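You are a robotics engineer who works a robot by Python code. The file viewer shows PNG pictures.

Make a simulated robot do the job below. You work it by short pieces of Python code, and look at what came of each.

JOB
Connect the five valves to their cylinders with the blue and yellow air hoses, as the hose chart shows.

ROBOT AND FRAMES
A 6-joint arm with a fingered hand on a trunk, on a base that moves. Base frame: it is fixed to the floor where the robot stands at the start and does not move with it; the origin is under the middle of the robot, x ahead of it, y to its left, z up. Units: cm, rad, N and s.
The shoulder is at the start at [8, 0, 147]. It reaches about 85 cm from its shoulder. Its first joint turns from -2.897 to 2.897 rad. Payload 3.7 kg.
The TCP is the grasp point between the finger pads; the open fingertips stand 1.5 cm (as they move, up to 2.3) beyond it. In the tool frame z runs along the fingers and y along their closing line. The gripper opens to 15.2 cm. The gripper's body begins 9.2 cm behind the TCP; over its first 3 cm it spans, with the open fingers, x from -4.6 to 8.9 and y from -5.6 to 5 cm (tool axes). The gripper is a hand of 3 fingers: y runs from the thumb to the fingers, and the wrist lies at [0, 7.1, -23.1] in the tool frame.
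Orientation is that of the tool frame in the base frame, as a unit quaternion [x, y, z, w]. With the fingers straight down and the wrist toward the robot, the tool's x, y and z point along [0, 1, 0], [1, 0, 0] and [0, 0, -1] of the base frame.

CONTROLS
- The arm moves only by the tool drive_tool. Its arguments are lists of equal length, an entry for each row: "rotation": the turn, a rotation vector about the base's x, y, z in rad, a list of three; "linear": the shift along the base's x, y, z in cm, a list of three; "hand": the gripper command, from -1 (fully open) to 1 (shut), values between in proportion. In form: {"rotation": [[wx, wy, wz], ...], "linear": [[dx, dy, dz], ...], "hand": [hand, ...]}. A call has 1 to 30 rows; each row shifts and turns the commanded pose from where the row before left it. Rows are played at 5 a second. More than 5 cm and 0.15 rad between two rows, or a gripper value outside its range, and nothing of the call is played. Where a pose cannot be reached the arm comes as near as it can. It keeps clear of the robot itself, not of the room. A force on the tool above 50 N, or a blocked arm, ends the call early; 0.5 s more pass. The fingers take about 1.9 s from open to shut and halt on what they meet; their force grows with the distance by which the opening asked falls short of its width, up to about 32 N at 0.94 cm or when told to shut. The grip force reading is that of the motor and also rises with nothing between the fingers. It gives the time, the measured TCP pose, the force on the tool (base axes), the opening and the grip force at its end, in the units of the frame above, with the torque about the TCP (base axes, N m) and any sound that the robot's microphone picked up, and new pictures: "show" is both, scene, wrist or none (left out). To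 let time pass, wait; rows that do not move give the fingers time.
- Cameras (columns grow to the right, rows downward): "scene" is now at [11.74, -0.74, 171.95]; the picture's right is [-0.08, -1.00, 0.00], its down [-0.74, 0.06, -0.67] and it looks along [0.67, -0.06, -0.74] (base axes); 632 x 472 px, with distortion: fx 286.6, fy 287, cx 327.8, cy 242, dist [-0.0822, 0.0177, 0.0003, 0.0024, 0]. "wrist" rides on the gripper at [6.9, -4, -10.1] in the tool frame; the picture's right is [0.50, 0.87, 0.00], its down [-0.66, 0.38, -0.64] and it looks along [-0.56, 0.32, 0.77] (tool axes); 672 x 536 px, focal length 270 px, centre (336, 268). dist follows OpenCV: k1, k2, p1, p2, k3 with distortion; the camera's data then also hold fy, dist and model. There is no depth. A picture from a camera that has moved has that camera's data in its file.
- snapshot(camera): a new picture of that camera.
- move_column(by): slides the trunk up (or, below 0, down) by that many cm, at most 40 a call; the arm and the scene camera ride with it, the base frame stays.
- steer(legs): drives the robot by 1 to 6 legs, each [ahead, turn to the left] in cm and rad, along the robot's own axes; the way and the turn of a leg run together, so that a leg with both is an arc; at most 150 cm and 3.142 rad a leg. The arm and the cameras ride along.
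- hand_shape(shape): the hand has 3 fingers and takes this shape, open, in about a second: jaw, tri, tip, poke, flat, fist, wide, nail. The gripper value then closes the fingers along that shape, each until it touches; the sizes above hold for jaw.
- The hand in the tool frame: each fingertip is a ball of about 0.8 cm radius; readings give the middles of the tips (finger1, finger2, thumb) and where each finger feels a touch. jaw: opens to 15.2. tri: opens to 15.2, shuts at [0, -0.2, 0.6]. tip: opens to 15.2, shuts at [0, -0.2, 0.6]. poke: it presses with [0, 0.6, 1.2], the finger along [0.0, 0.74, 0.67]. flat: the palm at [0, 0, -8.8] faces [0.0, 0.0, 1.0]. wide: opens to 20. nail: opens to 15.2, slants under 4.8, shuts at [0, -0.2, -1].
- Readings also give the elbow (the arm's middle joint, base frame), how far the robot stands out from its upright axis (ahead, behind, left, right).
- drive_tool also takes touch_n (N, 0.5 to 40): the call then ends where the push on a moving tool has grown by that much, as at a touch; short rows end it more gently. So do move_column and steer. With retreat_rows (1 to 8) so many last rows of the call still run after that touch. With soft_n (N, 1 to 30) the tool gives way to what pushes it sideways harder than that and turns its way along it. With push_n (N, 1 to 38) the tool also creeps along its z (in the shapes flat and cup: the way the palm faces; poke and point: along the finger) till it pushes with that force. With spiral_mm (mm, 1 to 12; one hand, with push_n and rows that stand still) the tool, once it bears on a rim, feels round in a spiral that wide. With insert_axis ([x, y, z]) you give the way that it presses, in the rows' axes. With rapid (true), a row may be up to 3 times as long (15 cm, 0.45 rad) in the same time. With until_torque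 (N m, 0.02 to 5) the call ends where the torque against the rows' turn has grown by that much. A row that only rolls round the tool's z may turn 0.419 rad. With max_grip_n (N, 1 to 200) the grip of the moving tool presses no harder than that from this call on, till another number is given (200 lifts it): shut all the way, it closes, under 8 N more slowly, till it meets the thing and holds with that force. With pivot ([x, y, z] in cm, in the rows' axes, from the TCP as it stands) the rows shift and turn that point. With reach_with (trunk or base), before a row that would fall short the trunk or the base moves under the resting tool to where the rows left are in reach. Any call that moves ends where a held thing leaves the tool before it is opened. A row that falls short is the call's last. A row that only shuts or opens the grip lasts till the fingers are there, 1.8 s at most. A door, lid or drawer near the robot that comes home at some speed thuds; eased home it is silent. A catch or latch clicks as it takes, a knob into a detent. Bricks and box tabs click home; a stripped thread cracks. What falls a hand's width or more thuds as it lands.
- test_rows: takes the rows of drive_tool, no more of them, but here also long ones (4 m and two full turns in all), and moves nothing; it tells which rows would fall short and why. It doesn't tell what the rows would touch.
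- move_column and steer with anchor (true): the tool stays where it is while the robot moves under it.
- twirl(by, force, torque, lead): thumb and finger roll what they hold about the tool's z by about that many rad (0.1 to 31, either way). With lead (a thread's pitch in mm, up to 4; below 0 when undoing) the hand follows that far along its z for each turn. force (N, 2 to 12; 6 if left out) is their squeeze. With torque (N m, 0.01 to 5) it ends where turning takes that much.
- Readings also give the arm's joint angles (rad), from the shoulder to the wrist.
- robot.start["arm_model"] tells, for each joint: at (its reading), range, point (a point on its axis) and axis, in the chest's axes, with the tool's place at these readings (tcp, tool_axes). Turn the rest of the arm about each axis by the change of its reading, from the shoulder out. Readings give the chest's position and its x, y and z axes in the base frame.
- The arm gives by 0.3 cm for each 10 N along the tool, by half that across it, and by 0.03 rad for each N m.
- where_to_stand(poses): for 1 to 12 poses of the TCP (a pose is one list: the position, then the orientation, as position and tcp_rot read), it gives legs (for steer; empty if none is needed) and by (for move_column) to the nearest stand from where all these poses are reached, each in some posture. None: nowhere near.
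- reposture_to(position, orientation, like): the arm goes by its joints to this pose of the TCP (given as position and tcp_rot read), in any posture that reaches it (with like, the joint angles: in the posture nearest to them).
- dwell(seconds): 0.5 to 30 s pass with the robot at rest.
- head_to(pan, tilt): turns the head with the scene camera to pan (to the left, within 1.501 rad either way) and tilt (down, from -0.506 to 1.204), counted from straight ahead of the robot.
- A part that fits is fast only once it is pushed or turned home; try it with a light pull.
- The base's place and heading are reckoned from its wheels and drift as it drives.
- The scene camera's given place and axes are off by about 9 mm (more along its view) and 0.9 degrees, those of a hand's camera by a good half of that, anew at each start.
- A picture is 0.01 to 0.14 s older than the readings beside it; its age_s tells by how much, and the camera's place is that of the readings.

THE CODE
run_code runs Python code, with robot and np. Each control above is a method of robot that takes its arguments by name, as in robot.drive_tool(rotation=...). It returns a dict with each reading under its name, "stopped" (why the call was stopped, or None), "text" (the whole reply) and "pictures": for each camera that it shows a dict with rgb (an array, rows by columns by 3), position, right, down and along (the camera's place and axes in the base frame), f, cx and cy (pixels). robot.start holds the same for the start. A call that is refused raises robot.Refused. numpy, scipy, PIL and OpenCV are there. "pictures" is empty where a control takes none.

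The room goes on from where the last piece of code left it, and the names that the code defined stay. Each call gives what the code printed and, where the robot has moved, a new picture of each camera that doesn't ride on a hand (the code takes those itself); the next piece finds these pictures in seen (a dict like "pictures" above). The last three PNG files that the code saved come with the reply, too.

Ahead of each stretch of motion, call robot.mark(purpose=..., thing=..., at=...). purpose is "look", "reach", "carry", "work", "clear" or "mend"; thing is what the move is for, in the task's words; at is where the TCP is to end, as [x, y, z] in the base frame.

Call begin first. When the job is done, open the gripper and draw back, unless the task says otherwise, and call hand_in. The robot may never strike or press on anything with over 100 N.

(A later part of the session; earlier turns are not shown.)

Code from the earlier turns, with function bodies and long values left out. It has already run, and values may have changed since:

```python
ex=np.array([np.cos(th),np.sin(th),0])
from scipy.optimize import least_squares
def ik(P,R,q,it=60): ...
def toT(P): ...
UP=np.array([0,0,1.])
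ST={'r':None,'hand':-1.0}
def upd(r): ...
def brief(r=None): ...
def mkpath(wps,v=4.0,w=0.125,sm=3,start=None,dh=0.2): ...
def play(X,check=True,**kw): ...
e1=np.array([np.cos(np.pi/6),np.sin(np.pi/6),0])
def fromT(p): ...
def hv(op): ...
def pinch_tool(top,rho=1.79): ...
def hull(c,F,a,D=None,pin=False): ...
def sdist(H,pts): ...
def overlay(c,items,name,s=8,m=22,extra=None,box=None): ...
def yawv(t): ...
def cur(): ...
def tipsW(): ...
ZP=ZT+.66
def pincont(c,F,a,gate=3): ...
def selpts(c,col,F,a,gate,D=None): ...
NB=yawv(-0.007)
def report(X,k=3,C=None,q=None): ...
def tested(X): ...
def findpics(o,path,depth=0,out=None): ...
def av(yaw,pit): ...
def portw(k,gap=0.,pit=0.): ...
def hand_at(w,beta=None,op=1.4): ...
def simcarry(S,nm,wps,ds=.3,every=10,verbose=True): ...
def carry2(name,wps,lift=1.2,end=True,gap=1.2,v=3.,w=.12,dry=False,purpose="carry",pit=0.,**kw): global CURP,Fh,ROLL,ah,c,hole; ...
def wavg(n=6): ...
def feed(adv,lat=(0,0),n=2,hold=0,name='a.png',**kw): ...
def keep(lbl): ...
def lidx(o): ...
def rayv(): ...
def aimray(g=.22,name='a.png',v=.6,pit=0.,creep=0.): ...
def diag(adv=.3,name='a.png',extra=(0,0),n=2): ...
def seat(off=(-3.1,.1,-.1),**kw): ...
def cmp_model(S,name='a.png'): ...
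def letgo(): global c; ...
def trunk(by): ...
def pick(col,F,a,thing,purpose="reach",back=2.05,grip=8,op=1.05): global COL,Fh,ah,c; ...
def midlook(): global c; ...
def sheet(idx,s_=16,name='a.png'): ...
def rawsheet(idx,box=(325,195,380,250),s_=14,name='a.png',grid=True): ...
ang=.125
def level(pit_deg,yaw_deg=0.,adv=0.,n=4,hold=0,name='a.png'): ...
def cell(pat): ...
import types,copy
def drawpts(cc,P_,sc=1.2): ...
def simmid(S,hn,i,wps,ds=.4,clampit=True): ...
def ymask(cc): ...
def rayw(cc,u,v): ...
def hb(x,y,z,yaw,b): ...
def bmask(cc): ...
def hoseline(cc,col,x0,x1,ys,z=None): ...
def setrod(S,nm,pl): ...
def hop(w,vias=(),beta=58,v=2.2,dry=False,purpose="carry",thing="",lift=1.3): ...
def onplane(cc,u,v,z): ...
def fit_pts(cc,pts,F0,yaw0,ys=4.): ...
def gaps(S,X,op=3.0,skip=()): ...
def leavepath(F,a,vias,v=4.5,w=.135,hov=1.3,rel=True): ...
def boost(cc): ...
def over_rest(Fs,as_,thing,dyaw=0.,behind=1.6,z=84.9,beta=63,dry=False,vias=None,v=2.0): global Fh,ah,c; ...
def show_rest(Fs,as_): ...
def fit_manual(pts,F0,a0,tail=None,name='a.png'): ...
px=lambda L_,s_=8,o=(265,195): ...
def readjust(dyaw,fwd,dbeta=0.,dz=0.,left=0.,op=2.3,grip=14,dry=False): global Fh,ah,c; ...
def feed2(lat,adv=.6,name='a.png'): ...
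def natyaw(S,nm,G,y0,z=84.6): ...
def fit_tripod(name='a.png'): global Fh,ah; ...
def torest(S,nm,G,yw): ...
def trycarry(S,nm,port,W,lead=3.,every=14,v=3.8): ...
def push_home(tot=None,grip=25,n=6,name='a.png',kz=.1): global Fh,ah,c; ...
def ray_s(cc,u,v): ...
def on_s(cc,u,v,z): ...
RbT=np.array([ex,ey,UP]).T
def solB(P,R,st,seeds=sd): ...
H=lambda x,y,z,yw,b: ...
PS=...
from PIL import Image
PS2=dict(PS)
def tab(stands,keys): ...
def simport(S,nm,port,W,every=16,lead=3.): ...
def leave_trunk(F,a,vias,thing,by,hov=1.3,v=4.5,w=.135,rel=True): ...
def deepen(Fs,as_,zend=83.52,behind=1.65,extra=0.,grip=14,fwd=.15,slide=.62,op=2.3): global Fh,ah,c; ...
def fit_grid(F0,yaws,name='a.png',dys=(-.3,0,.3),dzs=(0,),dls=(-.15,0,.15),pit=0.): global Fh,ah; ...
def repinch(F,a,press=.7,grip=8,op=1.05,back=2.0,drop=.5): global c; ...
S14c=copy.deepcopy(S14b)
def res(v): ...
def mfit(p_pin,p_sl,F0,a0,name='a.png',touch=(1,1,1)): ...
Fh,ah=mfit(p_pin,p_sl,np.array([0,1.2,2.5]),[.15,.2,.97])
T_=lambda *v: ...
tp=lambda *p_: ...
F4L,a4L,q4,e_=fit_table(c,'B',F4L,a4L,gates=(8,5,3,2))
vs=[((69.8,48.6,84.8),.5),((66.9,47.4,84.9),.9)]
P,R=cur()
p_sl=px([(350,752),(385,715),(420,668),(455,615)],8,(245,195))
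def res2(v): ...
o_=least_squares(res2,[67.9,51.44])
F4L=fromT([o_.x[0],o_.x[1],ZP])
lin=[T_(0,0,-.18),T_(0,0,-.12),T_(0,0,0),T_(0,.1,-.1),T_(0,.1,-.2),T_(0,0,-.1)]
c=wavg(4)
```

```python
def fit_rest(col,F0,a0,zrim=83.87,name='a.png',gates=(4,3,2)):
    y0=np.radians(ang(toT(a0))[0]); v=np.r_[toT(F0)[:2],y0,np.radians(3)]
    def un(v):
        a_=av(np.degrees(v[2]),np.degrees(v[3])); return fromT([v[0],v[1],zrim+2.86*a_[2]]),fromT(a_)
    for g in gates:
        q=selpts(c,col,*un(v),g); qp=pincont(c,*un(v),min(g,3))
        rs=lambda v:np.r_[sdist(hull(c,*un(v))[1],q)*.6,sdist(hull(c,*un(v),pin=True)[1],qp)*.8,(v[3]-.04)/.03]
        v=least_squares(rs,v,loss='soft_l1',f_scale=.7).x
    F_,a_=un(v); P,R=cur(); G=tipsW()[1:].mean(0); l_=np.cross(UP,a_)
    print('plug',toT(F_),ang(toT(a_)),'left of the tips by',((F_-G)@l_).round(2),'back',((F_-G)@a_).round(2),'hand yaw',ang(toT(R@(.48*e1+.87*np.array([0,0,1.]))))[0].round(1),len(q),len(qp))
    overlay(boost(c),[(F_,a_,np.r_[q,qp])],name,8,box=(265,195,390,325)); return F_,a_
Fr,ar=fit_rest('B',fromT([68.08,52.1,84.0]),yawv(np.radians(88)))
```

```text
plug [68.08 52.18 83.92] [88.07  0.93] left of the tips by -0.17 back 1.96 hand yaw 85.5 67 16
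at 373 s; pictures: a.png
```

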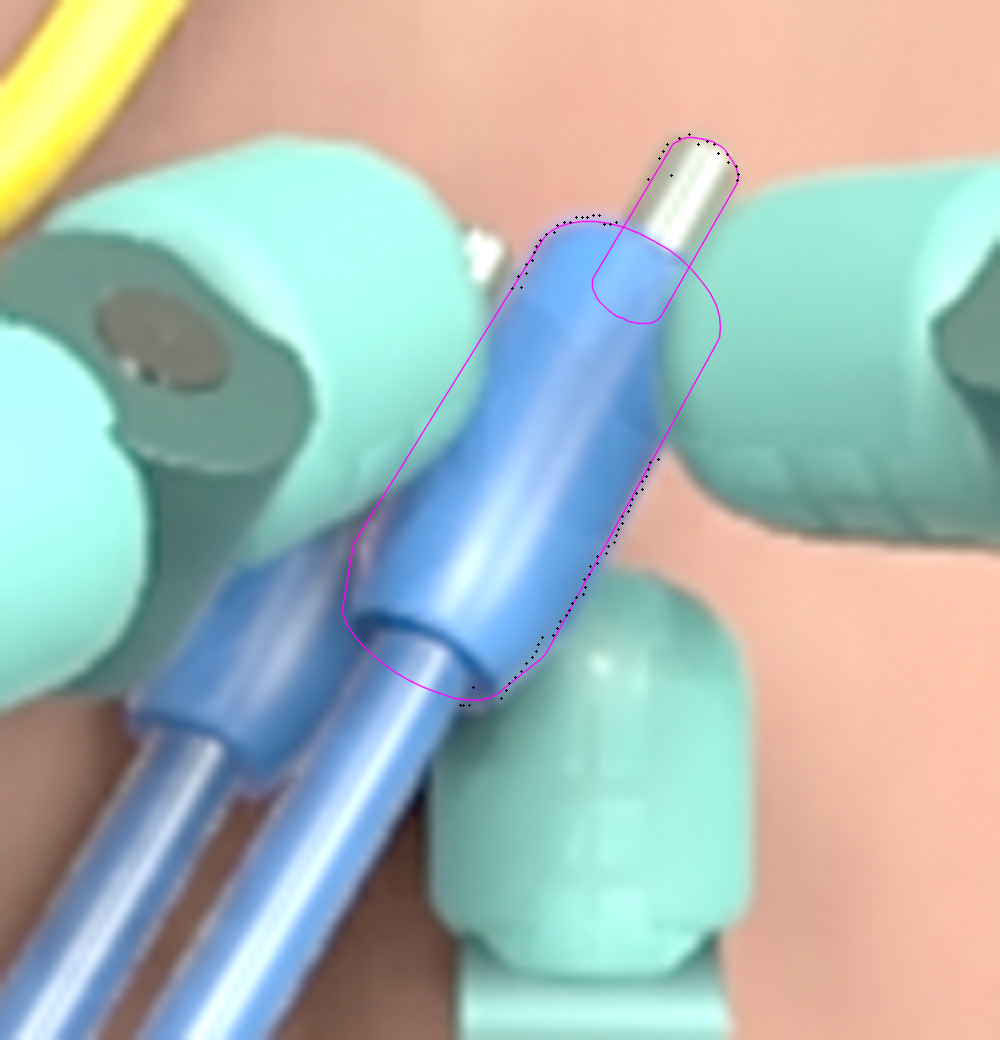

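```python
def close_on(Fr,ar,zopen=83.3,back=1.8,grip=14,dyaw=0.):
    global c
    P,R=cur(); G=tipsW()[1:].mean(0); l_=np.cross(UP,ar); ah_=np.cross(l_,UP)/np.linalg.norm(l_); l_=l_/np.linalg.norm(l_)
    d=((Fr-G)@l_)*l_+((Fr-G)@ah_-back)*ah_; dz=zopen-G[2]; w_=UP*np.radians(dyaw)
    lin=[(d+.3*dz*UP).tolist(),(.45*dz*UP).tolist(),(.25*dz*UP).tolist()]+[[0,0,0]]*4
    r=upd(robot.drive_tool(rotation=[(w_/2).tolist()]*2+[[0,0,0]]*5,linear=lin,hand=[ST['hand']]*4+[1.]*3,max_grip_n=grip)); ST['hand']=1.; brief(); c=wavg(4)
    fit_tripod(); keep('tripod'); print('tips',toT(tipsW()).round(2).tolist())
close_on(Fr,ar,dyaw=2)
```

```text
t 375.5 stop None P [77.58, 33.5, 84.45] F [-1.2, 0.3, 2.2] w 1.6 ff 10.1 q [-0.571, -0.209, 0.0, 1.639, 0.826, -1.644, -0.262] chest z 140.32
   mean force [-0.27, 0.25, 0.9]
   fingertips [[1.14, 0.55, 0.59], [-0.77, 0.55, 0.46], [0.07, -1.69, 0.47]]
   touch [[0.84, 0.2, 0.9], [-0.38, 0.12, 0.41], [0.06, -1.11, 0.38]]
   joints allow a turn about the tool's z of [2.967, -2.618]
inhand F [ 0.54 -0.16  1.83] a [0.32 0.16 0.93] beta 69.1 lat 1.0 d [1.3  1.27 1.27] back [0.86 1.59 1.67] n 60 25 rms 0.35
d23 2.39 offset(touch) 0.21 offset(fit) 0.42 top 1.27 True
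world [67.66 52.08 83.88] [88.6  -9.17]
tips [[67.96, 51.43, 85.26], [68.86, 50.45, 83.88], [66.5, 50.36, 83.55]]
at 376 s; pictures: scene, a.png
```

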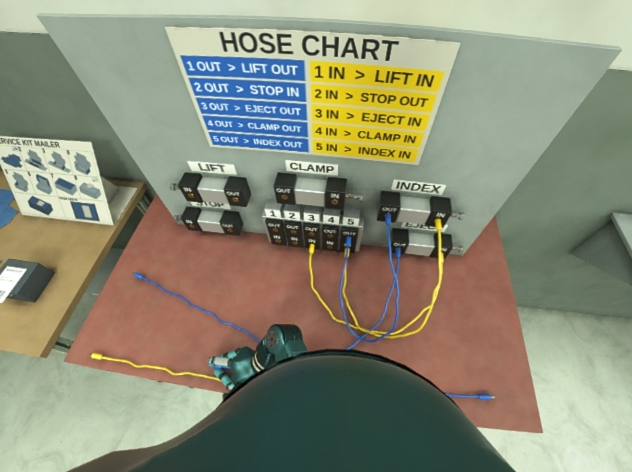

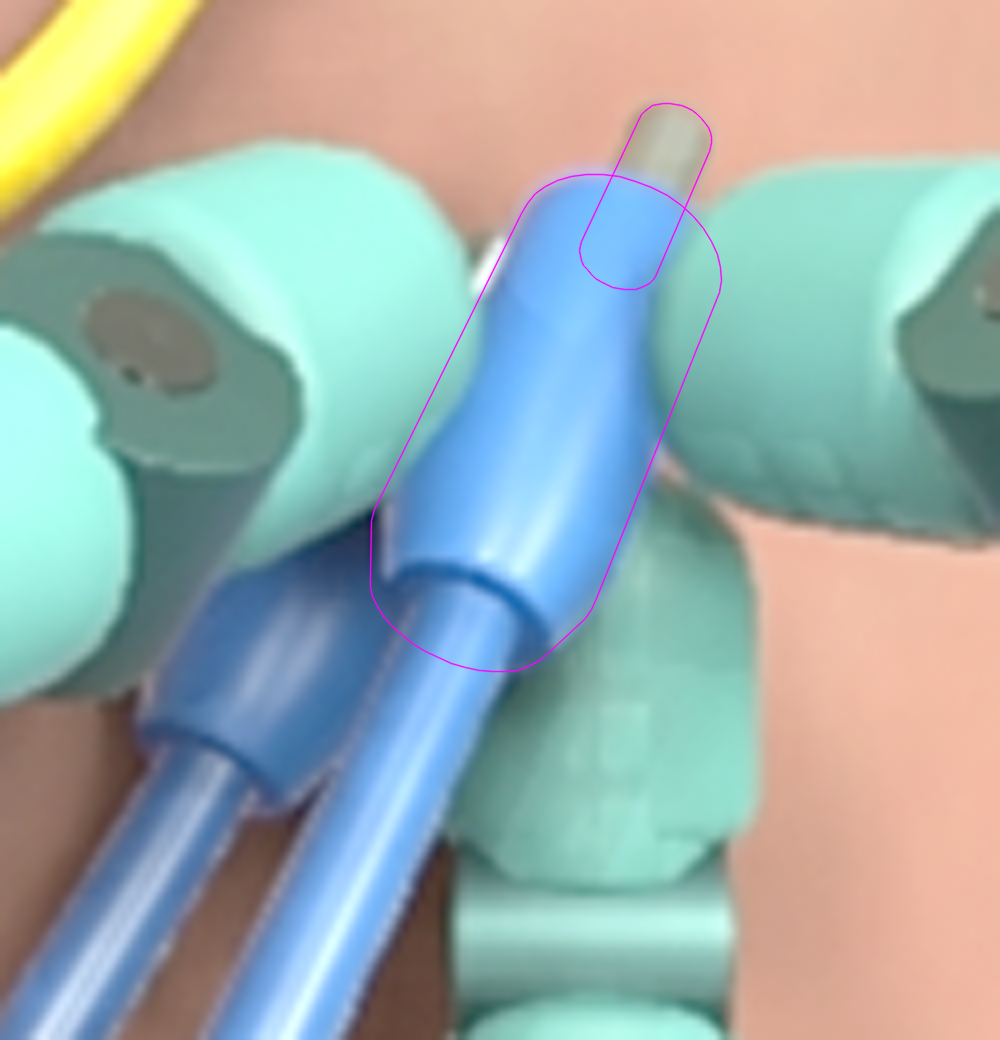

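```python
S14d=copy.deepcopy(S14c); simcarry(S14d,'B1L',[(67.8,50.1,84.2,88,0),(67.8,50.1,85.7,88,0)],verbose=False)
W=[(73.5,48.5,89,76,0),(84,42,93,45,0),(94.5,33.5,93.3,9,1)]
S15=trycarry(S14d,'B1L','3OUT',W)
```

```text
x    y    z  yaw pit | axial left up  Mnose Myaw gap_mm
[[  68   50   86   87    0   16    9  -23  125  -24   20]
 [  72   49   88   80    0   36   16  -21  159  -96   42]
 [  75   48   90   72    0   37   19  -20  189 -140   64]
 [  78   45   91   62    0   29   22  -21  214 -161   75]
 [  82   43   92   52    0   22   22  -23  228 -158   84]
 [  85   41   93   41    0   17   22  -23  232 -149   85]
 [  88   38   93   30    0   13   22  -23  224 -142   83]
 [  92   36   93   19    1    7   20  -25  224 -114   82]
 [  95   33   93    8    1    1   17  -27  230  -71   74]
 [  99   32   92    2    1   -4   13  -30  234  -36   56]
 [ 103   31   92    0    0   -9    7  -35  257   14   50]
 [ 103   31   92    0    0  -10    6  -35  260   18   49]]
{'B3L': [91.0, 86.0, 83.0, 71.0], 'B3R': [69.0, 18.0, 83.0, -107.0], 'B4L': [68.0, 51.0, 83.0, 89.0], 'B4R': [68.0, -20.0, 83.0, -90.0], 'Y3L': [65.0, 87.0, 83.0, 89.0], 'Y3R': [63.0, 15.0, 83.0, -91.0]}
[[ -0.57  -0.21   1.63   0.82  -1.64  -0.27   0.    68.    50.28  84.26  27.37   0.81]
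 [ -0.57  -0.22   1.66   0.83  -1.66  -0.25   0.    68.    50.28  84.94  27.37   1.49]
 [ -0.5   -0.24   1.72   0.86  -1.67  -0.25   0.    69.68  49.79  86.79  27.01   3.36]
 [ -0.35  -0.26   1.77   0.93  -1.62  -0.27   0.    74.19  48.11  89.28  26.49   5.65]
 [ -0.24  -0.3    1.85   0.96  -1.55  -0.17   0.    78.77  45.42  91.15  25.26   7.45]
 [ -0.18  -0.32   1.93   0.94  -1.45  -0.03   0.    83.21  42.51  92.74  21.39   9.03]
 [ -0.15  -0.32   1.95   0.91  -1.29   0.11   0.    87.26  39.4   93.38  17.41   9.64]
 [ -0.17  -0.31   1.94   0.83  -1.1    0.28   0.    91.08  36.19  93.49  13.53   9.72]
 [ -0.19  -0.25   1.88   0.71  -0.92   0.49   0.    95.45  33.    93.29   9.12   9.5 ]
 [ -0.19  -0.14   1.76   0.61  -0.84   0.62   0.   100.34  30.78  92.55   4.22   8.79]
 [ -0.18  -0.09   1.72   0.6   -0.84   0.65   0.   101.94  30.46  92.46   2.62   8.75]
 [ -0.18  -0.09   1.72   0.6   -0.84   0.65   0.   101.94  30.46  92.46   2.62   8.75]]
at 376 s; pictures: a.png
```

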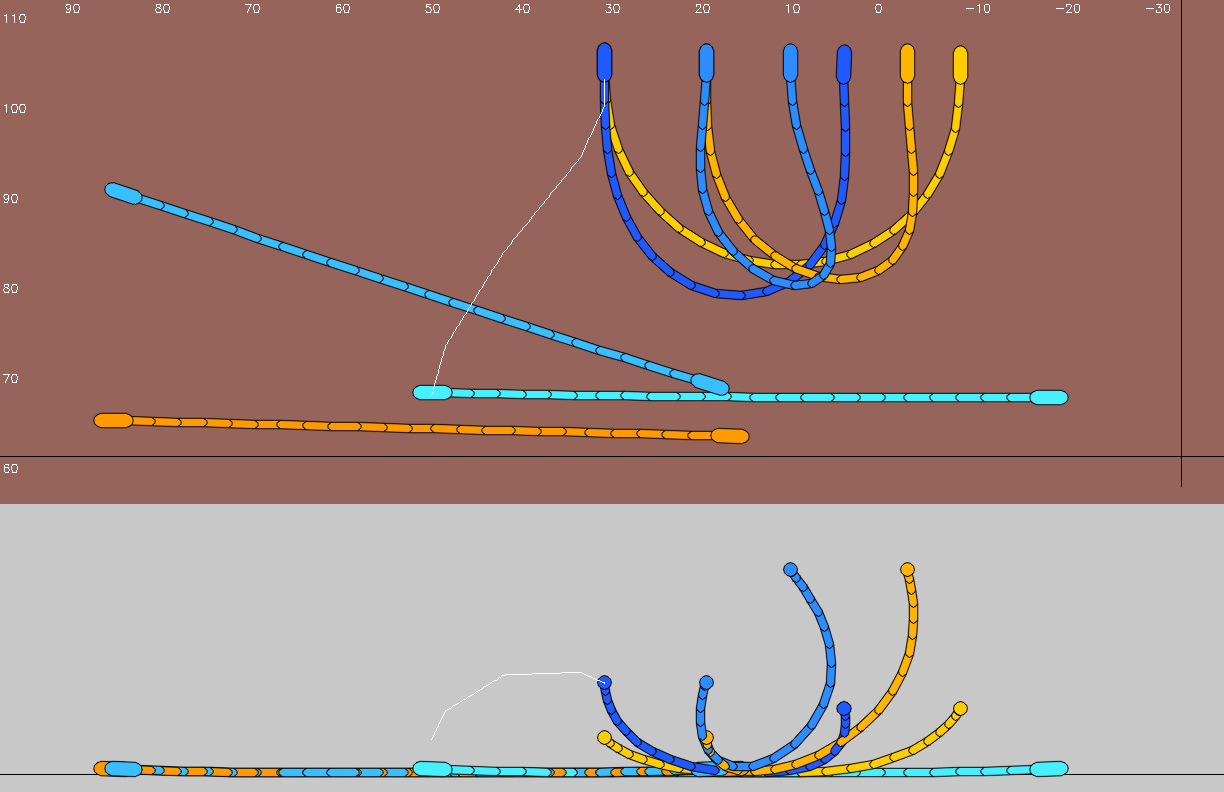

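```python
W=[(74.5,49.5,89,78,0),(86.3,43,93,47,0),(96,33.7,93.3,9,1)]
carry2('3OUT',W+[portw('3OUT',3.,1)],lift=1.5,v=3.8,gap=1.4)
```

```text
t 380.0 stop None P [106.27, 6.58, 92.59] F [0.3, -0.3, 0.7] w 1.53 ff 9.3 q [-0.18, -0.089, 0.0, 1.724, 0.592, -0.846, 0.653] chest z 140.32
   fingertips [[1.04, 0.62, 0.49], [-0.77, 0.55, 0.46], [0.07, -1.69, 0.47]]
   touch [[0.65, 0.25, 0.78], [-0.34, 0.04, 0.35], [0.03, -1.18, 0.39]]
   joints allow a turn about the tool's z of [1.396, -4.538]
inhand F [ 0.52 -0.17  1.83] a [0.29 0.16 0.94] beta 70.7 lat 0.6 d [1.31 1.28 1.28] back [0.99 1.56 1.65] n 66 24 rms 0.22
hole [106.5   30.7   92.27] tip-hole [-1.45  0.18 -0.04] axis [ 1.   -0.01 -0.03]
d23 2.39 offset(touch) 0.19 offset(fit) 0.44 top 1.21 True
at 380 s; pictures: scene, a.png
```

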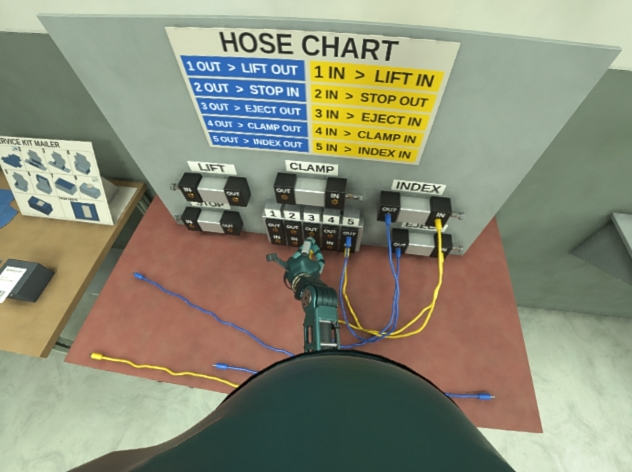

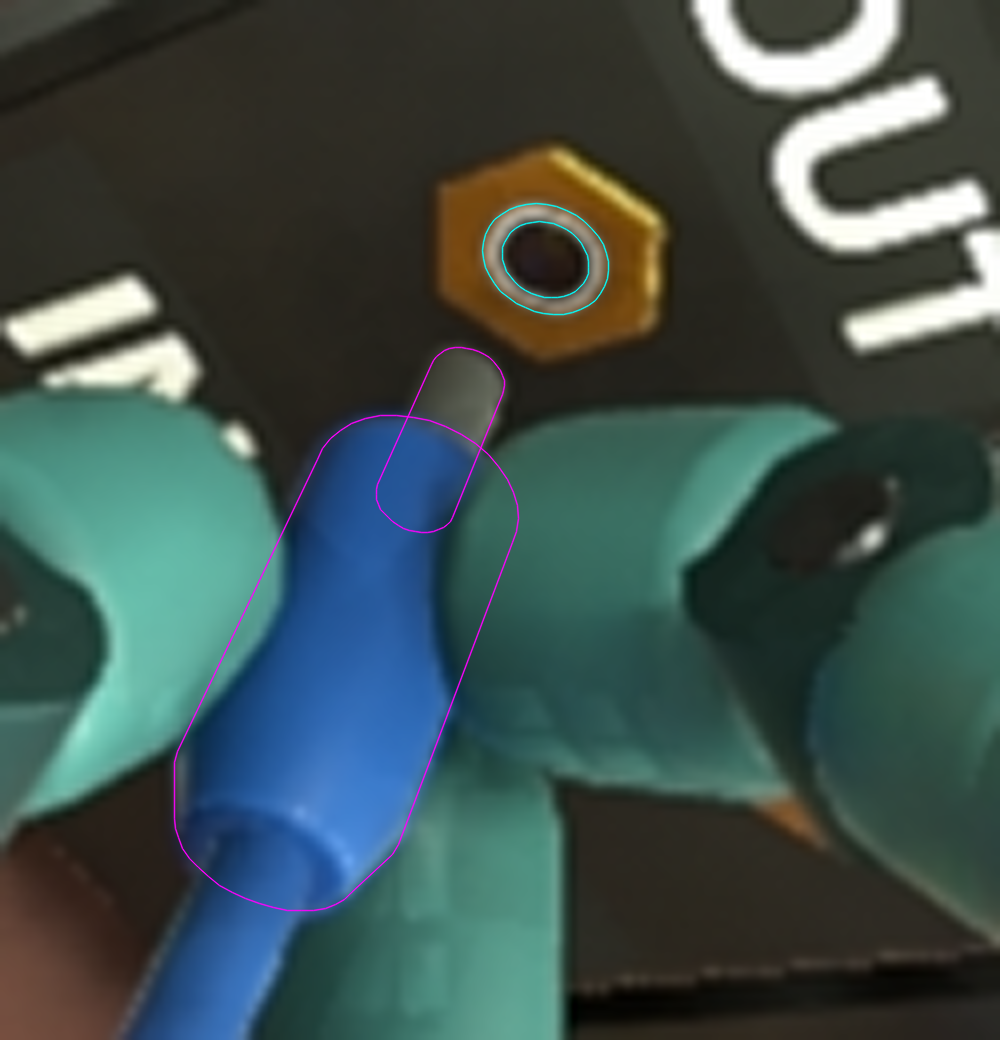

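```python
aimray(.25)
```

```text
t 381.1 stop None P [107.28, 6.21, 92.61] F [0.9, 0.1, 0.1] w 1.53 ff 9.9 q [-0.171, -0.063, 0.0, 1.681, 0.618, -0.819, 0.611] chest z 140.32
   fingertips [[1.04, 0.62, 0.49], [-0.77, 0.55, 0.46], [0.07, -1.69, 0.47]]
   touch [[0.66, 0.2, 0.82], [-0.4, 0.11, 0.33], [0.04, -1.1, 0.46]]
   joints allow a turn about the tool's z of [1.396, -4.363]
inhand F [ 0.52 -0.16  1.83] a [0.29 0.16 0.94] beta 70.9 lat 0.4 d [1.3  1.28 1.28] back [1.   1.56 1.66] n 64 0 rms 0.34
t 381.1 hole [106.5   30.66  92.29] px [349.49 209.96] tip-hole [-0.29  0.12  0.09] px [-1.11  1.17] axis [ 1.   -0.02 -0.01] F [0.85 0.3  0.1 ]
d23 2.39 offset(touch) 0.2 offset(fit) 0.46 top 1.21 True
at 381 s; pictures: scene, a.png
```

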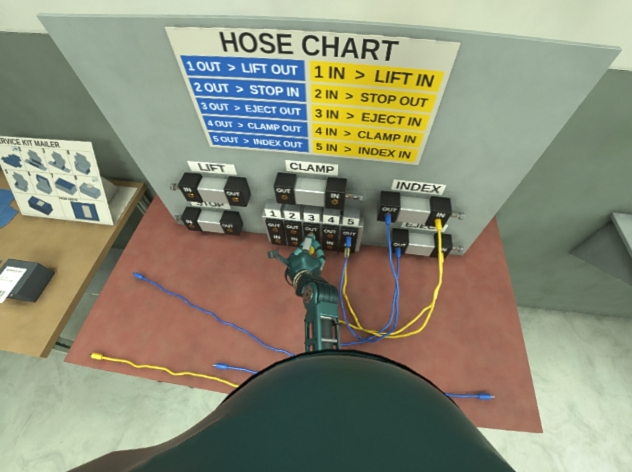

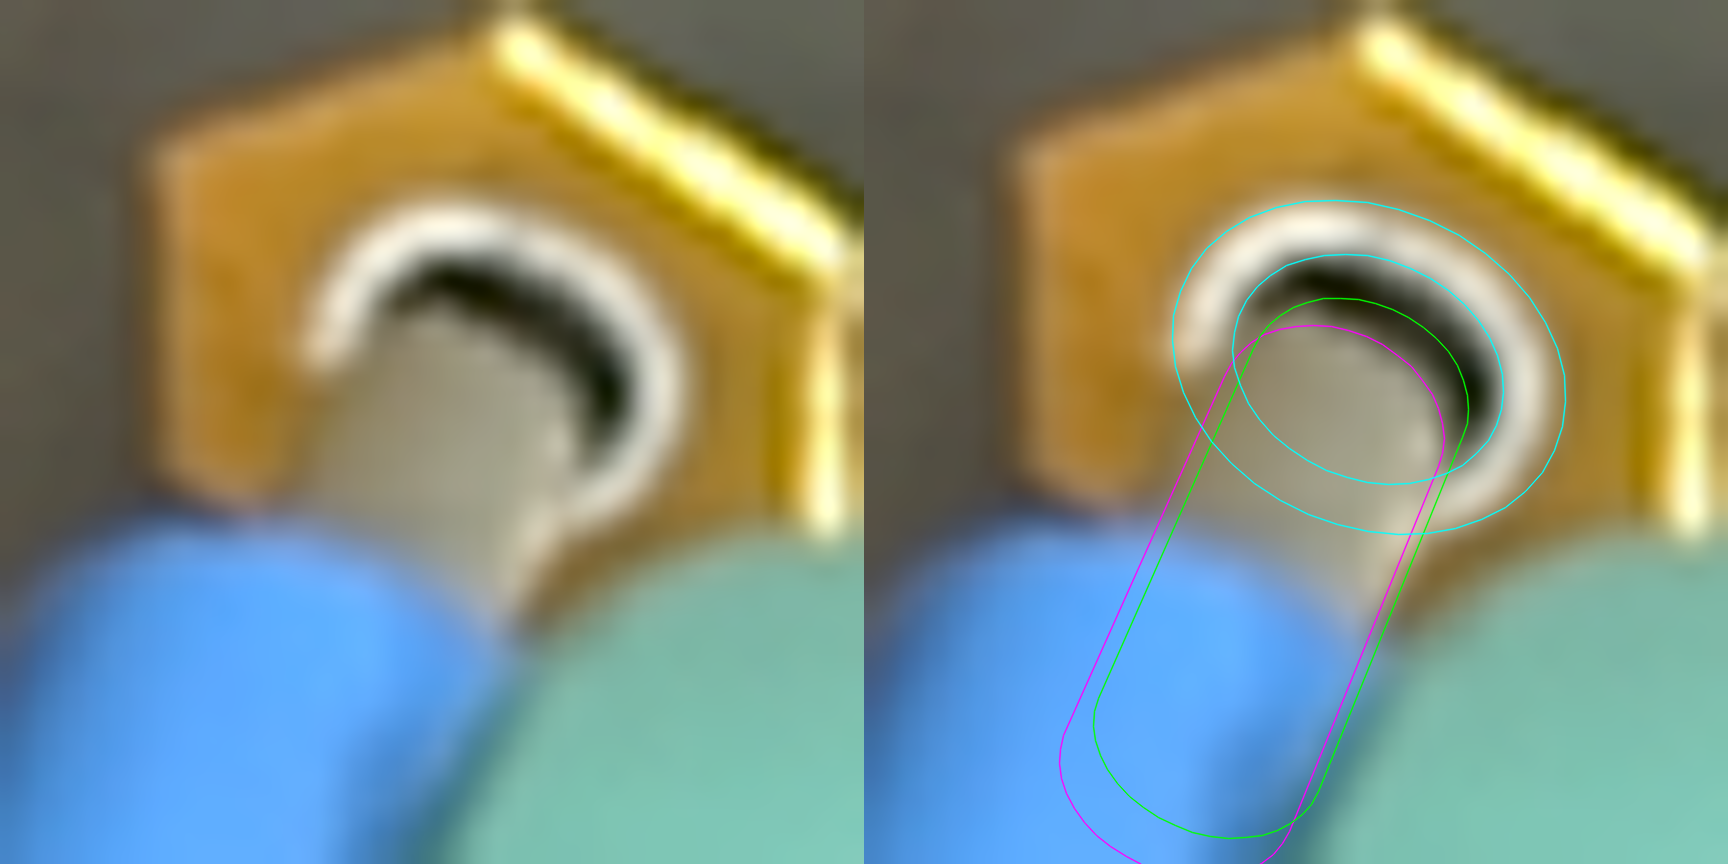

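```python
feed(.4,(-.12,-.09))
```

```text
t 382.0 stop None P [107.65, 6.14, 92.71] F [-1.3, -0.5, -0.2] w 1.52 ff 9.4 q [-0.168, -0.052, 0.0, 1.669, 0.621, -0.82, 0.606] chest z 140.32
   fingertips [[1.04, 0.62, 0.49], [-0.77, 0.55, 0.46], [0.07, -1.69, 0.47]]
   touch [[0.74, 0.16, 0.81], [-0.39, 0.09, 0.44], [-0.03, -1.12, 0.41]]
   joints allow a turn about the tool's z of [1.396, -4.363]
inhand F [ 0.52 -0.16  1.84] a [0.29 0.16 0.94] beta 70.9 lat 0.3 d [1.3  1.28 1.28] back [1.   1.56 1.66] n 64 0 rms 0.25
t 382.0 hole [106.5   30.74  92.39] px [348.3 213. ] tip-hole [0.08 0.05 0.01] px [ 0.13 -1.81] axis [ 1.   -0.02 -0.01] F [-1.15 -0.78 -0.2 ]
d23 2.39 offset(touch) 0.15 offset(fit) 0.45 top 1.21 True
at 382 s; pictures: scene, a.png
```

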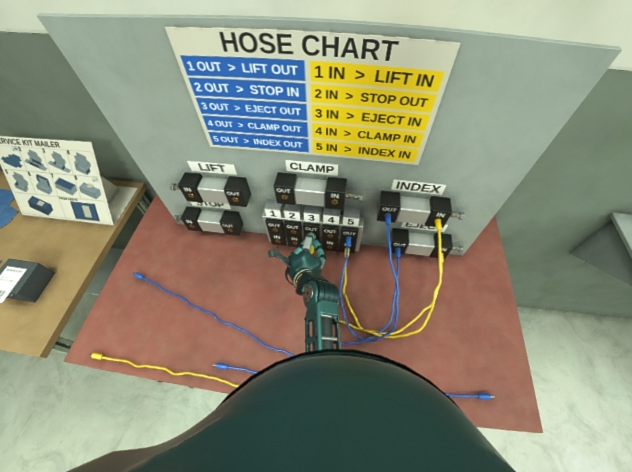

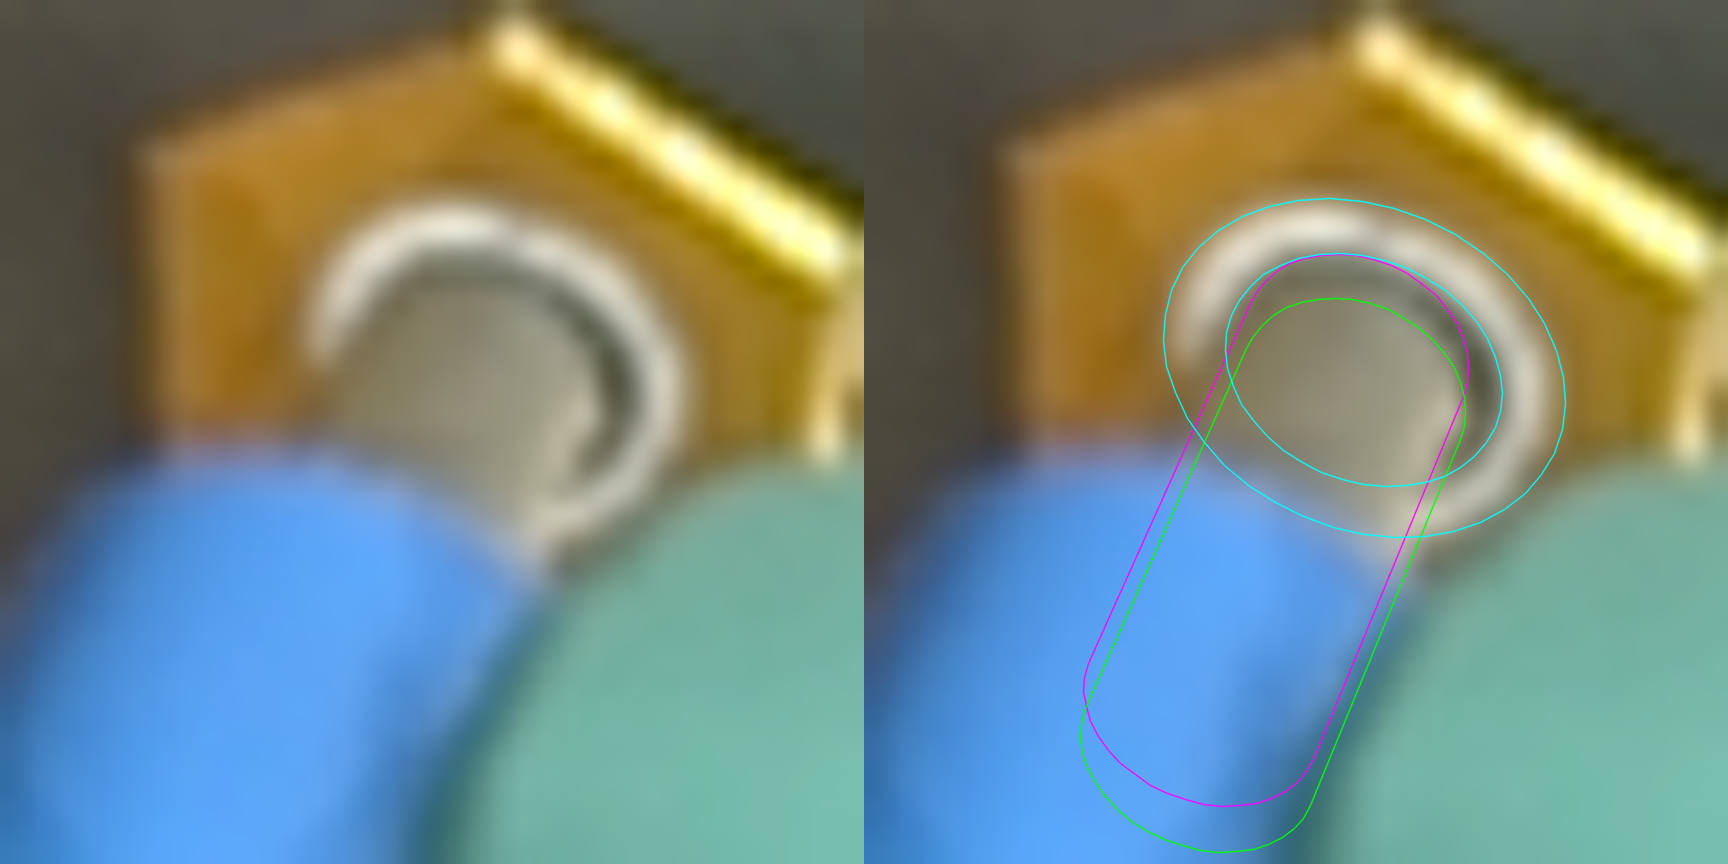

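```python
feed2((-.05,0.),adv=.6)
```

```text
t 383.3 stop None P [108.28, 5.96, 92.77] F [-3.4, 0.1, 1.1] w 1.63 ff 13.9 q [-0.162, -0.037, 0.0, 1.653, 0.628, -0.822, 0.595] chest z 140.27
   fingertips [[1.04, 0.62, 0.49], [-0.77, 0.55, 0.46], [0.07, -1.69, 0.47]]
   touch [[0.76, 0.21, 0.85], [-0.36, 0.11, 0.42], [0.0, -1.08, 0.47]]
   joints allow a turn about the tool's z of [1.396, -4.363]
inhand F [ 0.52 -0.17  1.76] a [0.28 0.15 0.95] beta 71.3 lat 0.7 d [1.28 1.29 1.3 ] back [0.94 1.49 1.58] n 65 0 rms 0.23
t 383.3 hole [106.5   30.74  92.37] px [343.95 218.82] tip-hole [0.51 0.02 0.1 ] px [ 4.03 -7.06] axis [ 1.   -0.01 -0.01] F [-3.33 -0.68  1.1 ]
d23 2.39 offset(touch) 0.19 offset(fit) 0.48 top 1.21 True
at 383 s; pictures: scene, a.png
```

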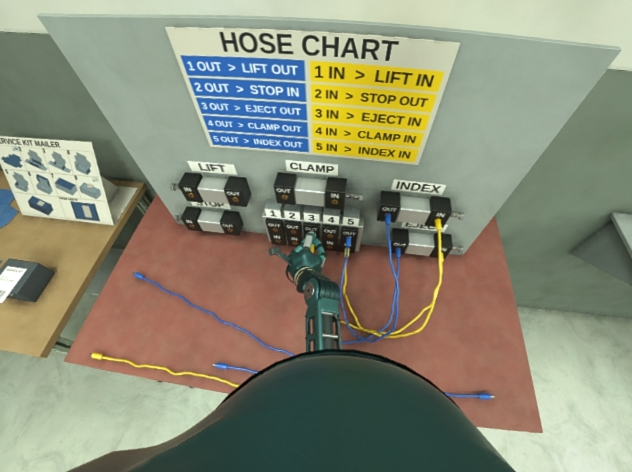

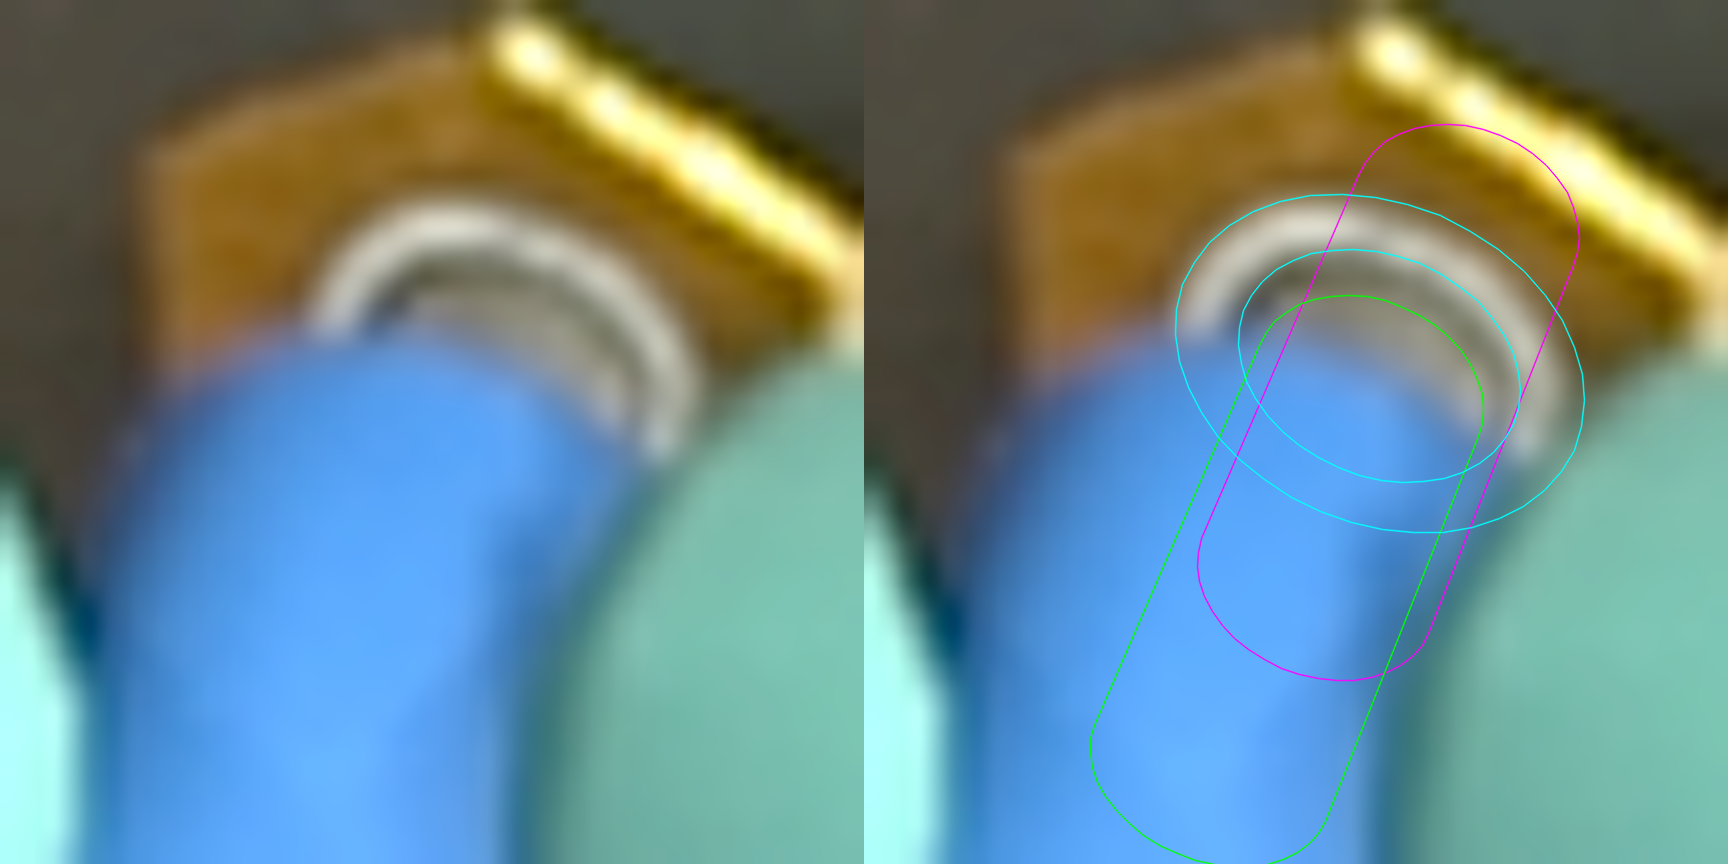

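```python
push_home(kz=.08)
```

```text
travel 1.73
t 385.2 stop None P [109.04, 5.74, 92.87] F [-19.8, 5.6, 4.2] w 1.74 ff 24.7 q [-0.15, -0.002, 0.0, 1.614, 0.646, -0.831, 0.576] chest z 140.33
   mean force [-19.45, 4.56, 3.53]
   fingertips [[0.88, 0.55, 0.36], [-0.69, 0.39, 0.35], [-0.04, -1.52, 0.4]]
   touch [[0.78, 0.15, 1.07], [-0.39, 0.1, 0.22], [-0.04, -1.2, 0.43]]
   joints allow a turn about the tool's z of [1.396, -4.363]
   heard snap
inhand F [ 0.39 -0.23  1.65] a [0.23 0.14 0.96] beta 74.6 lat -0.3 d [1.21 1.11 1.11] back [1.03 1.42 1.49] n 58 0 rms 0.22
tip-hole [1.25 0.04 0.07] axis [ 1.   -0.02 -0.07] F [-19.98   0.01   3.53] HEARD snap
t 386.5 stop None P [108.85, 5.81, 92.86] F [7.0, -1.6, -0.2] w 1.62 ff 25.2 q [-0.161, -0.026, 0.0, 1.642, 0.634, -0.819, 0.588] chest z 140.12
   mean force [6.42, -1.27, 0.28]
   fingertips [[0.94, 0.55, 0.52], [-0.69, 0.39, 0.35], [-0.03, -1.71, 0.56]]
   touch [[0.68, -0.02, 0.85], [-0.25, 0.12, 0.29], [0.07, -1.19, 0.39]]
   joints allow a turn about the tool's z of [1.396, -4.363]
pull [6.54 0.23 0.28] moved [-0.26  0.03 -0.07]
at 387 s; pictures: scene, a.png
```

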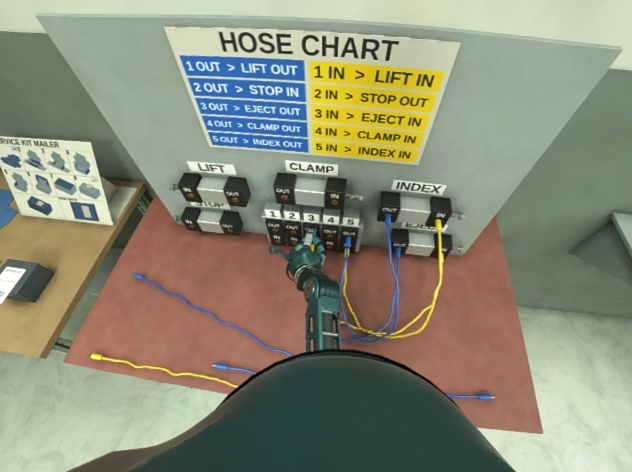

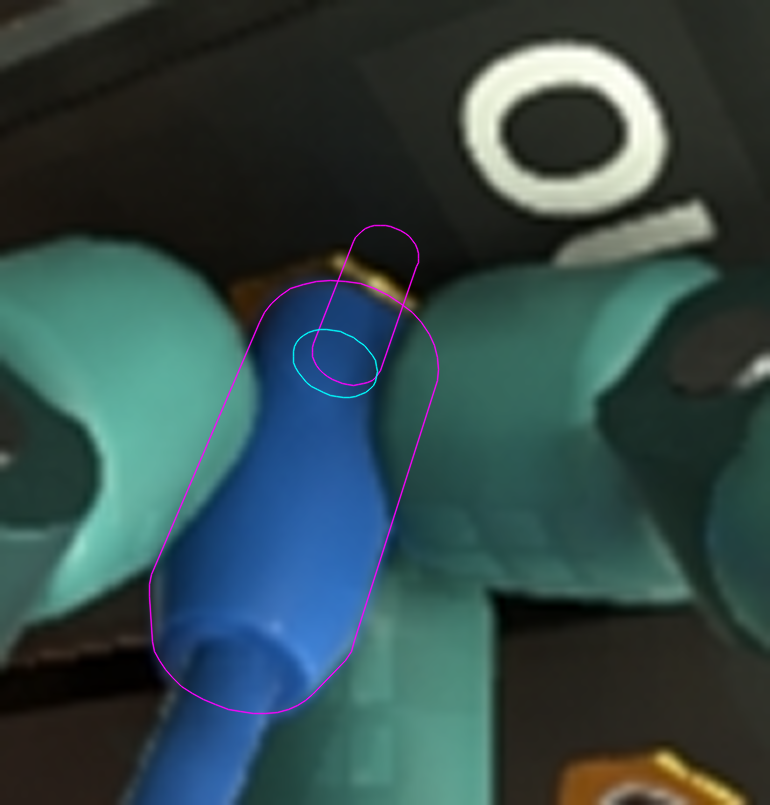

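```python
print(ST['r']['stands out'], ST['r']['robot x, y, heading'], ST['r']['elbow'])
def solall(P,R,st,n=30,seed=0):
    rng=np.random.default_rng(seed); Cc=fromT(np.array(st,float)); out=[]
    for k in range(n):
        d=RbT.T@(P-Cc); s_=np.array([-np.arctan2(d[1],d[0]-8),0,1.5,0,-1.3,0])+rng.normal(size=6)*[.5,.4,.3,1.2,.4,1.5]
        q,e=ik(RbT.T@(P-Cc),RbT.T@R,s_)
        if e<.02 and q[1]>-.33 and -2<q[4] and .45<q[2]<2.56 and not any(np.abs(q-o).max()<.05 for o in out): out.append(q)
    return [o.round(2).tolist() for o in out]
PS2.update({'edgeY':H(68,100,81.3,88,52),'edgeB94':H(94,99.5,81.3,73,52),'edgeB82':H(82,100,81.3,85,52),'legR':H(84,28,84,-70,61),'legB4L':H(86,55,84,70,61),'B4R-5':H(70,-5,82.9,-95,54),'look':H(120,86,102,-40,75),'look2':H(118,88,102,-25,75),'Y3LonB3L':H(90,84,83.6,60,61)})
st=[(47.2,54,h) for h in (130,135,140,145.3)]
tab(st,['Y3L','B3L','B3Lrest','Y3LonB3L','edgeY','edgeB94','edgeB82','STOPIN','STOPOUT','Y3R','Y3Rrest','B3R','legR','2IN','2OUT','B4L','legB4L','LIFT','B4R','B4R-5','B4R0','1OUT','look','look2'])
print('Y3R from A',solall(*PS['Y3R'],(47.2,20.2,145.3)))
```

```text
[59.4, 26.8, 30.4, 30.4] [50.61, 8.87, -0.23] [61.08, 6.78, 106.16]
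Y3L          --    | -0.3/-2.0 | -0.2/-1.8 | -0.2/-1.7
B3L        0.2/-1.9 |  0.2/-1.8 |  0.3/-1.6 |  0.4/-1.4
B3Lrest      --    |    --    | -0.2/-1.9 | -0.1/-1.8
Y3LonB3L   0.1/-1.7 |  0.1/-1.6 |  0.1/-1.4 |  0.2/-1.3
edgeY      0.2/-1.7 |  0.2/-1.5 |  0.2/-1.4 |  0.3/-1.2
edgeB94    0.6/-1.5 |  0.8/-1.3 |    --    |    --   
edgeB82    0.4/-1.7 |  0.4/-1.6 |  0.5/-1.4 |    --   
STOPIN     0.0/-1.0 | -0.0/-0.9 | -0.0/-0.7 |  0.0/-0.5
STOPOUT   -0.0/-1.3 | -0.1/-1.1 | -0.1/-1.0 | -0.0/-0.9
Y3R       -0.3/-1.3 | -0.3/-1.1 | -0.3/-1.0 | -0.2/-0.8
Y3Rrest   -0.2/-1.2 | -0.2/-1.1 | -0.2/-0.9 | -0.2/-0.8
B3R       -0.3/-1.1 | -0.3/-0.9 | -0.3/-0.7 | -0.2/-0.5
legR      -0.3/-1.0 | -0.3/-0.8 | -0.3/-0.6 | -0.2/-0.4
2IN        0.2/-1.6 |  0.2/-1.5 |  0.2/-1.3 |  0.4/-1.2
2OUT       0.2/-1.7 |  0.2/-1.6 |  0.2/-1.5 |  0.2/-1.4
B4L          --    |    --    |    --    |    --   
legB4L       --    |    --    |    --    |  0.3/-1.9
LIFT       0.2/-1.8 |  0.1/-1.7 |  0.0/-1.5 | -0.0/-1.4
B4R       -0.1/-1.2 | -0.1/-1.0 | -0.1/-0.9 | -0.1/-0.7
B4R-5      0.4/-1.1 |  0.4/-0.9 |  0.5/-0.7 |    --   
B4R0         --    |    --    |    --    |    --   
1OUT       0.1/-1.6 |  0.1/-1.5 |  0.1/-1.4 |  0.1/-1.3
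look         --    |    --    |    --    |    --   
look2      0.9/-0.8 |  0.9/-0.7 |    --    |    --   
Y3R from A []
at 387 s; pictures: none, as the robot has not moved
```

```python
print(np.arctan2(ex[1],ex[0]))
P,R=cur(); Rt=hand_at(np.array([0,0,0,0,0.]),beta=np.radians(62))[1]
Xt=mkpath([(fromT([96,31,101]),R,None,4.),(fromT([91,32,107]),Rt,None,4.)],start=(P-2.6*NB+2.2*UP,R)); report(Xt,2,q=None); print(gaps(S15,Xt))
letgo()
Xt=mkpath([(fromT([96,31,101]),R,hv(2.6),4.),(fromT([91,32,107]),Rt,None,4.)])
robot.mark(purpose="clear",thing="the board and hoses, before driving to the left",at=Xt[-1,:3].tolist())
r=play(tested(Xt)); brief(); print(r['stands out'])
```

```text
-0.23
[[ -0.18  -0.1    1.81   0.58  -0.88   0.67   0.   101.95  30.48  94.99   2.62  11.13]
 [ -0.2   -0.17   1.96   0.52  -0.94   0.76   0.    99.66  30.68  97.31   4.92  13.44]
 [ -0.26  -0.25   2.24   0.42  -1.13   0.94   0.    95.2   31.21 102.05   9.36  18.38]
 [ -0.31  -0.23   2.48   0.38  -1.43   1.12   0.    91.69  31.86 106.17  12.81  22.74]
 [ -0.32  -0.21   2.52   0.37  -1.5    1.16   0.    91.    32.   107.    13.49  23.57]]
[ 1.2  1.8  3.4  6.1  8.9 11.8 13.8 14.8]
t 391.3 stop None P [95.92, 10.56, 106.95] F [0.1, -0.1, 0.2] w 2.75 ff 0.2 q [-0.321, -0.215, 0.0, 2.51, 0.375, -1.491, 1.159] chest z 140.31
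   fingertips [[1.91, 1.08, 0.56], [-1.78, 1.07, 0.64], [0.02, -2.22, 0.57]]
   joints allow a turn about the tool's z of [0.698, -0.698]
[46.4, 26.8, 30.4, 30.4]
at 391 s; pictures: scene, c.png
```

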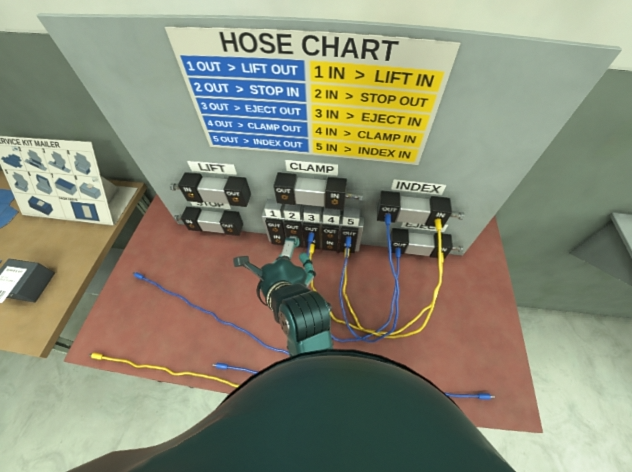

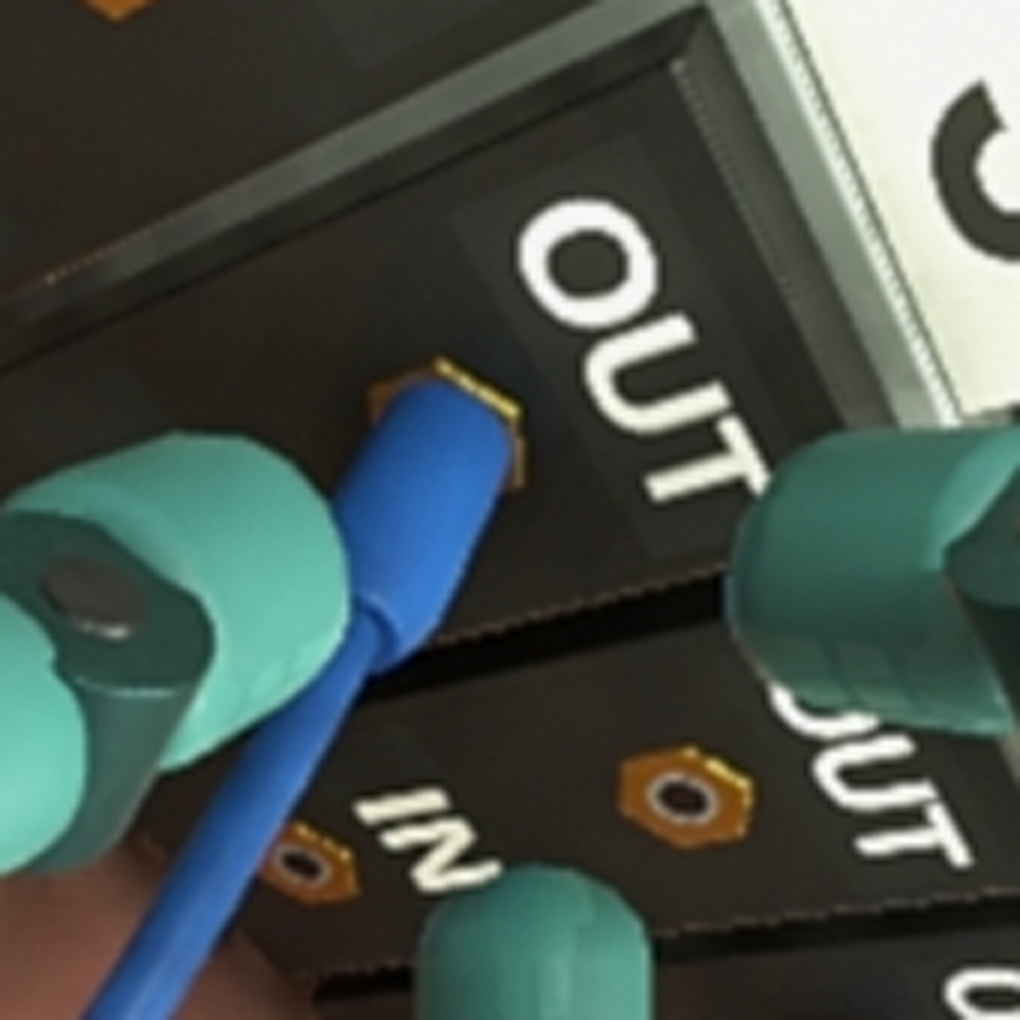

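```python
for k,t in cell('column')[-6:]:
    if 'move_column' not in t: print(k,t[:600])
```

```text
at 391 s; pictures: none, as the robot has not moved
```

```python
allp=[]
for k,v in list(globals().items()):
    if k.startswith('_') or k in('allp',): continue
    try: allp+=findpics(v,k)
    except Exception: pass
pt=fromT([47,20,70]); cand=[]
for n_,p_ in allp:
    if p_['rgb'].shape[0]!=536 or 'along' not in p_: continue
    d=pt-np.array(p_['position']); cs=d@np.array(p_['along'])/np.linalg.norm(d)
    if np.linalg.norm(np.array(p_['position']))>110 and toT(p_['position'])[0]>50: cand.append((round(cs,2),n_,toT(p_['position']).round(0).tolist(),p_))
cand.sort(key=lambda t:-t[0]); seen_=set(); pick_=[]
for t in cand:
    if tuple(t[2]) in seen_: continue
    seen_.add(tuple(t[2])); pick_.append(t)
print([t[:3] for t in pick_[:8]])
Image.fromarray(np.vstack([np.hstack([t[3]['rgb'] for t in pick_[i:i+2]]) for i in (0,2)])).save('a.png')
```

```text
[(np.float64(0.79), 'W2', [94.0, 1.0, 111.0]), (np.float64(0.79), 'c2', [93.0, 1.0, 110.0]), (np.float64(0.49), "VIEWS['W3'][0]", [92.0, -20.0, 99.0]), (np.float64(0.48), 'c3', [91.0, -20.0, 98.0]), (np.float64(0.38), "VIEWS['W8'][0]", [91.0, -21.0, 96.0]), (np.float64(0.37), "VIEWS['W6'][0]", [92.0, -21.0, 94.0]), (np.float64(0.36), "VIEWS['W4'][0]", [92.0, -21.0, 93.0]), (np.float64(0.36), "VIEWS['W7'][0]", [91.0, -21.0, 93.0])]
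at 391 s; pictures: a.png
```

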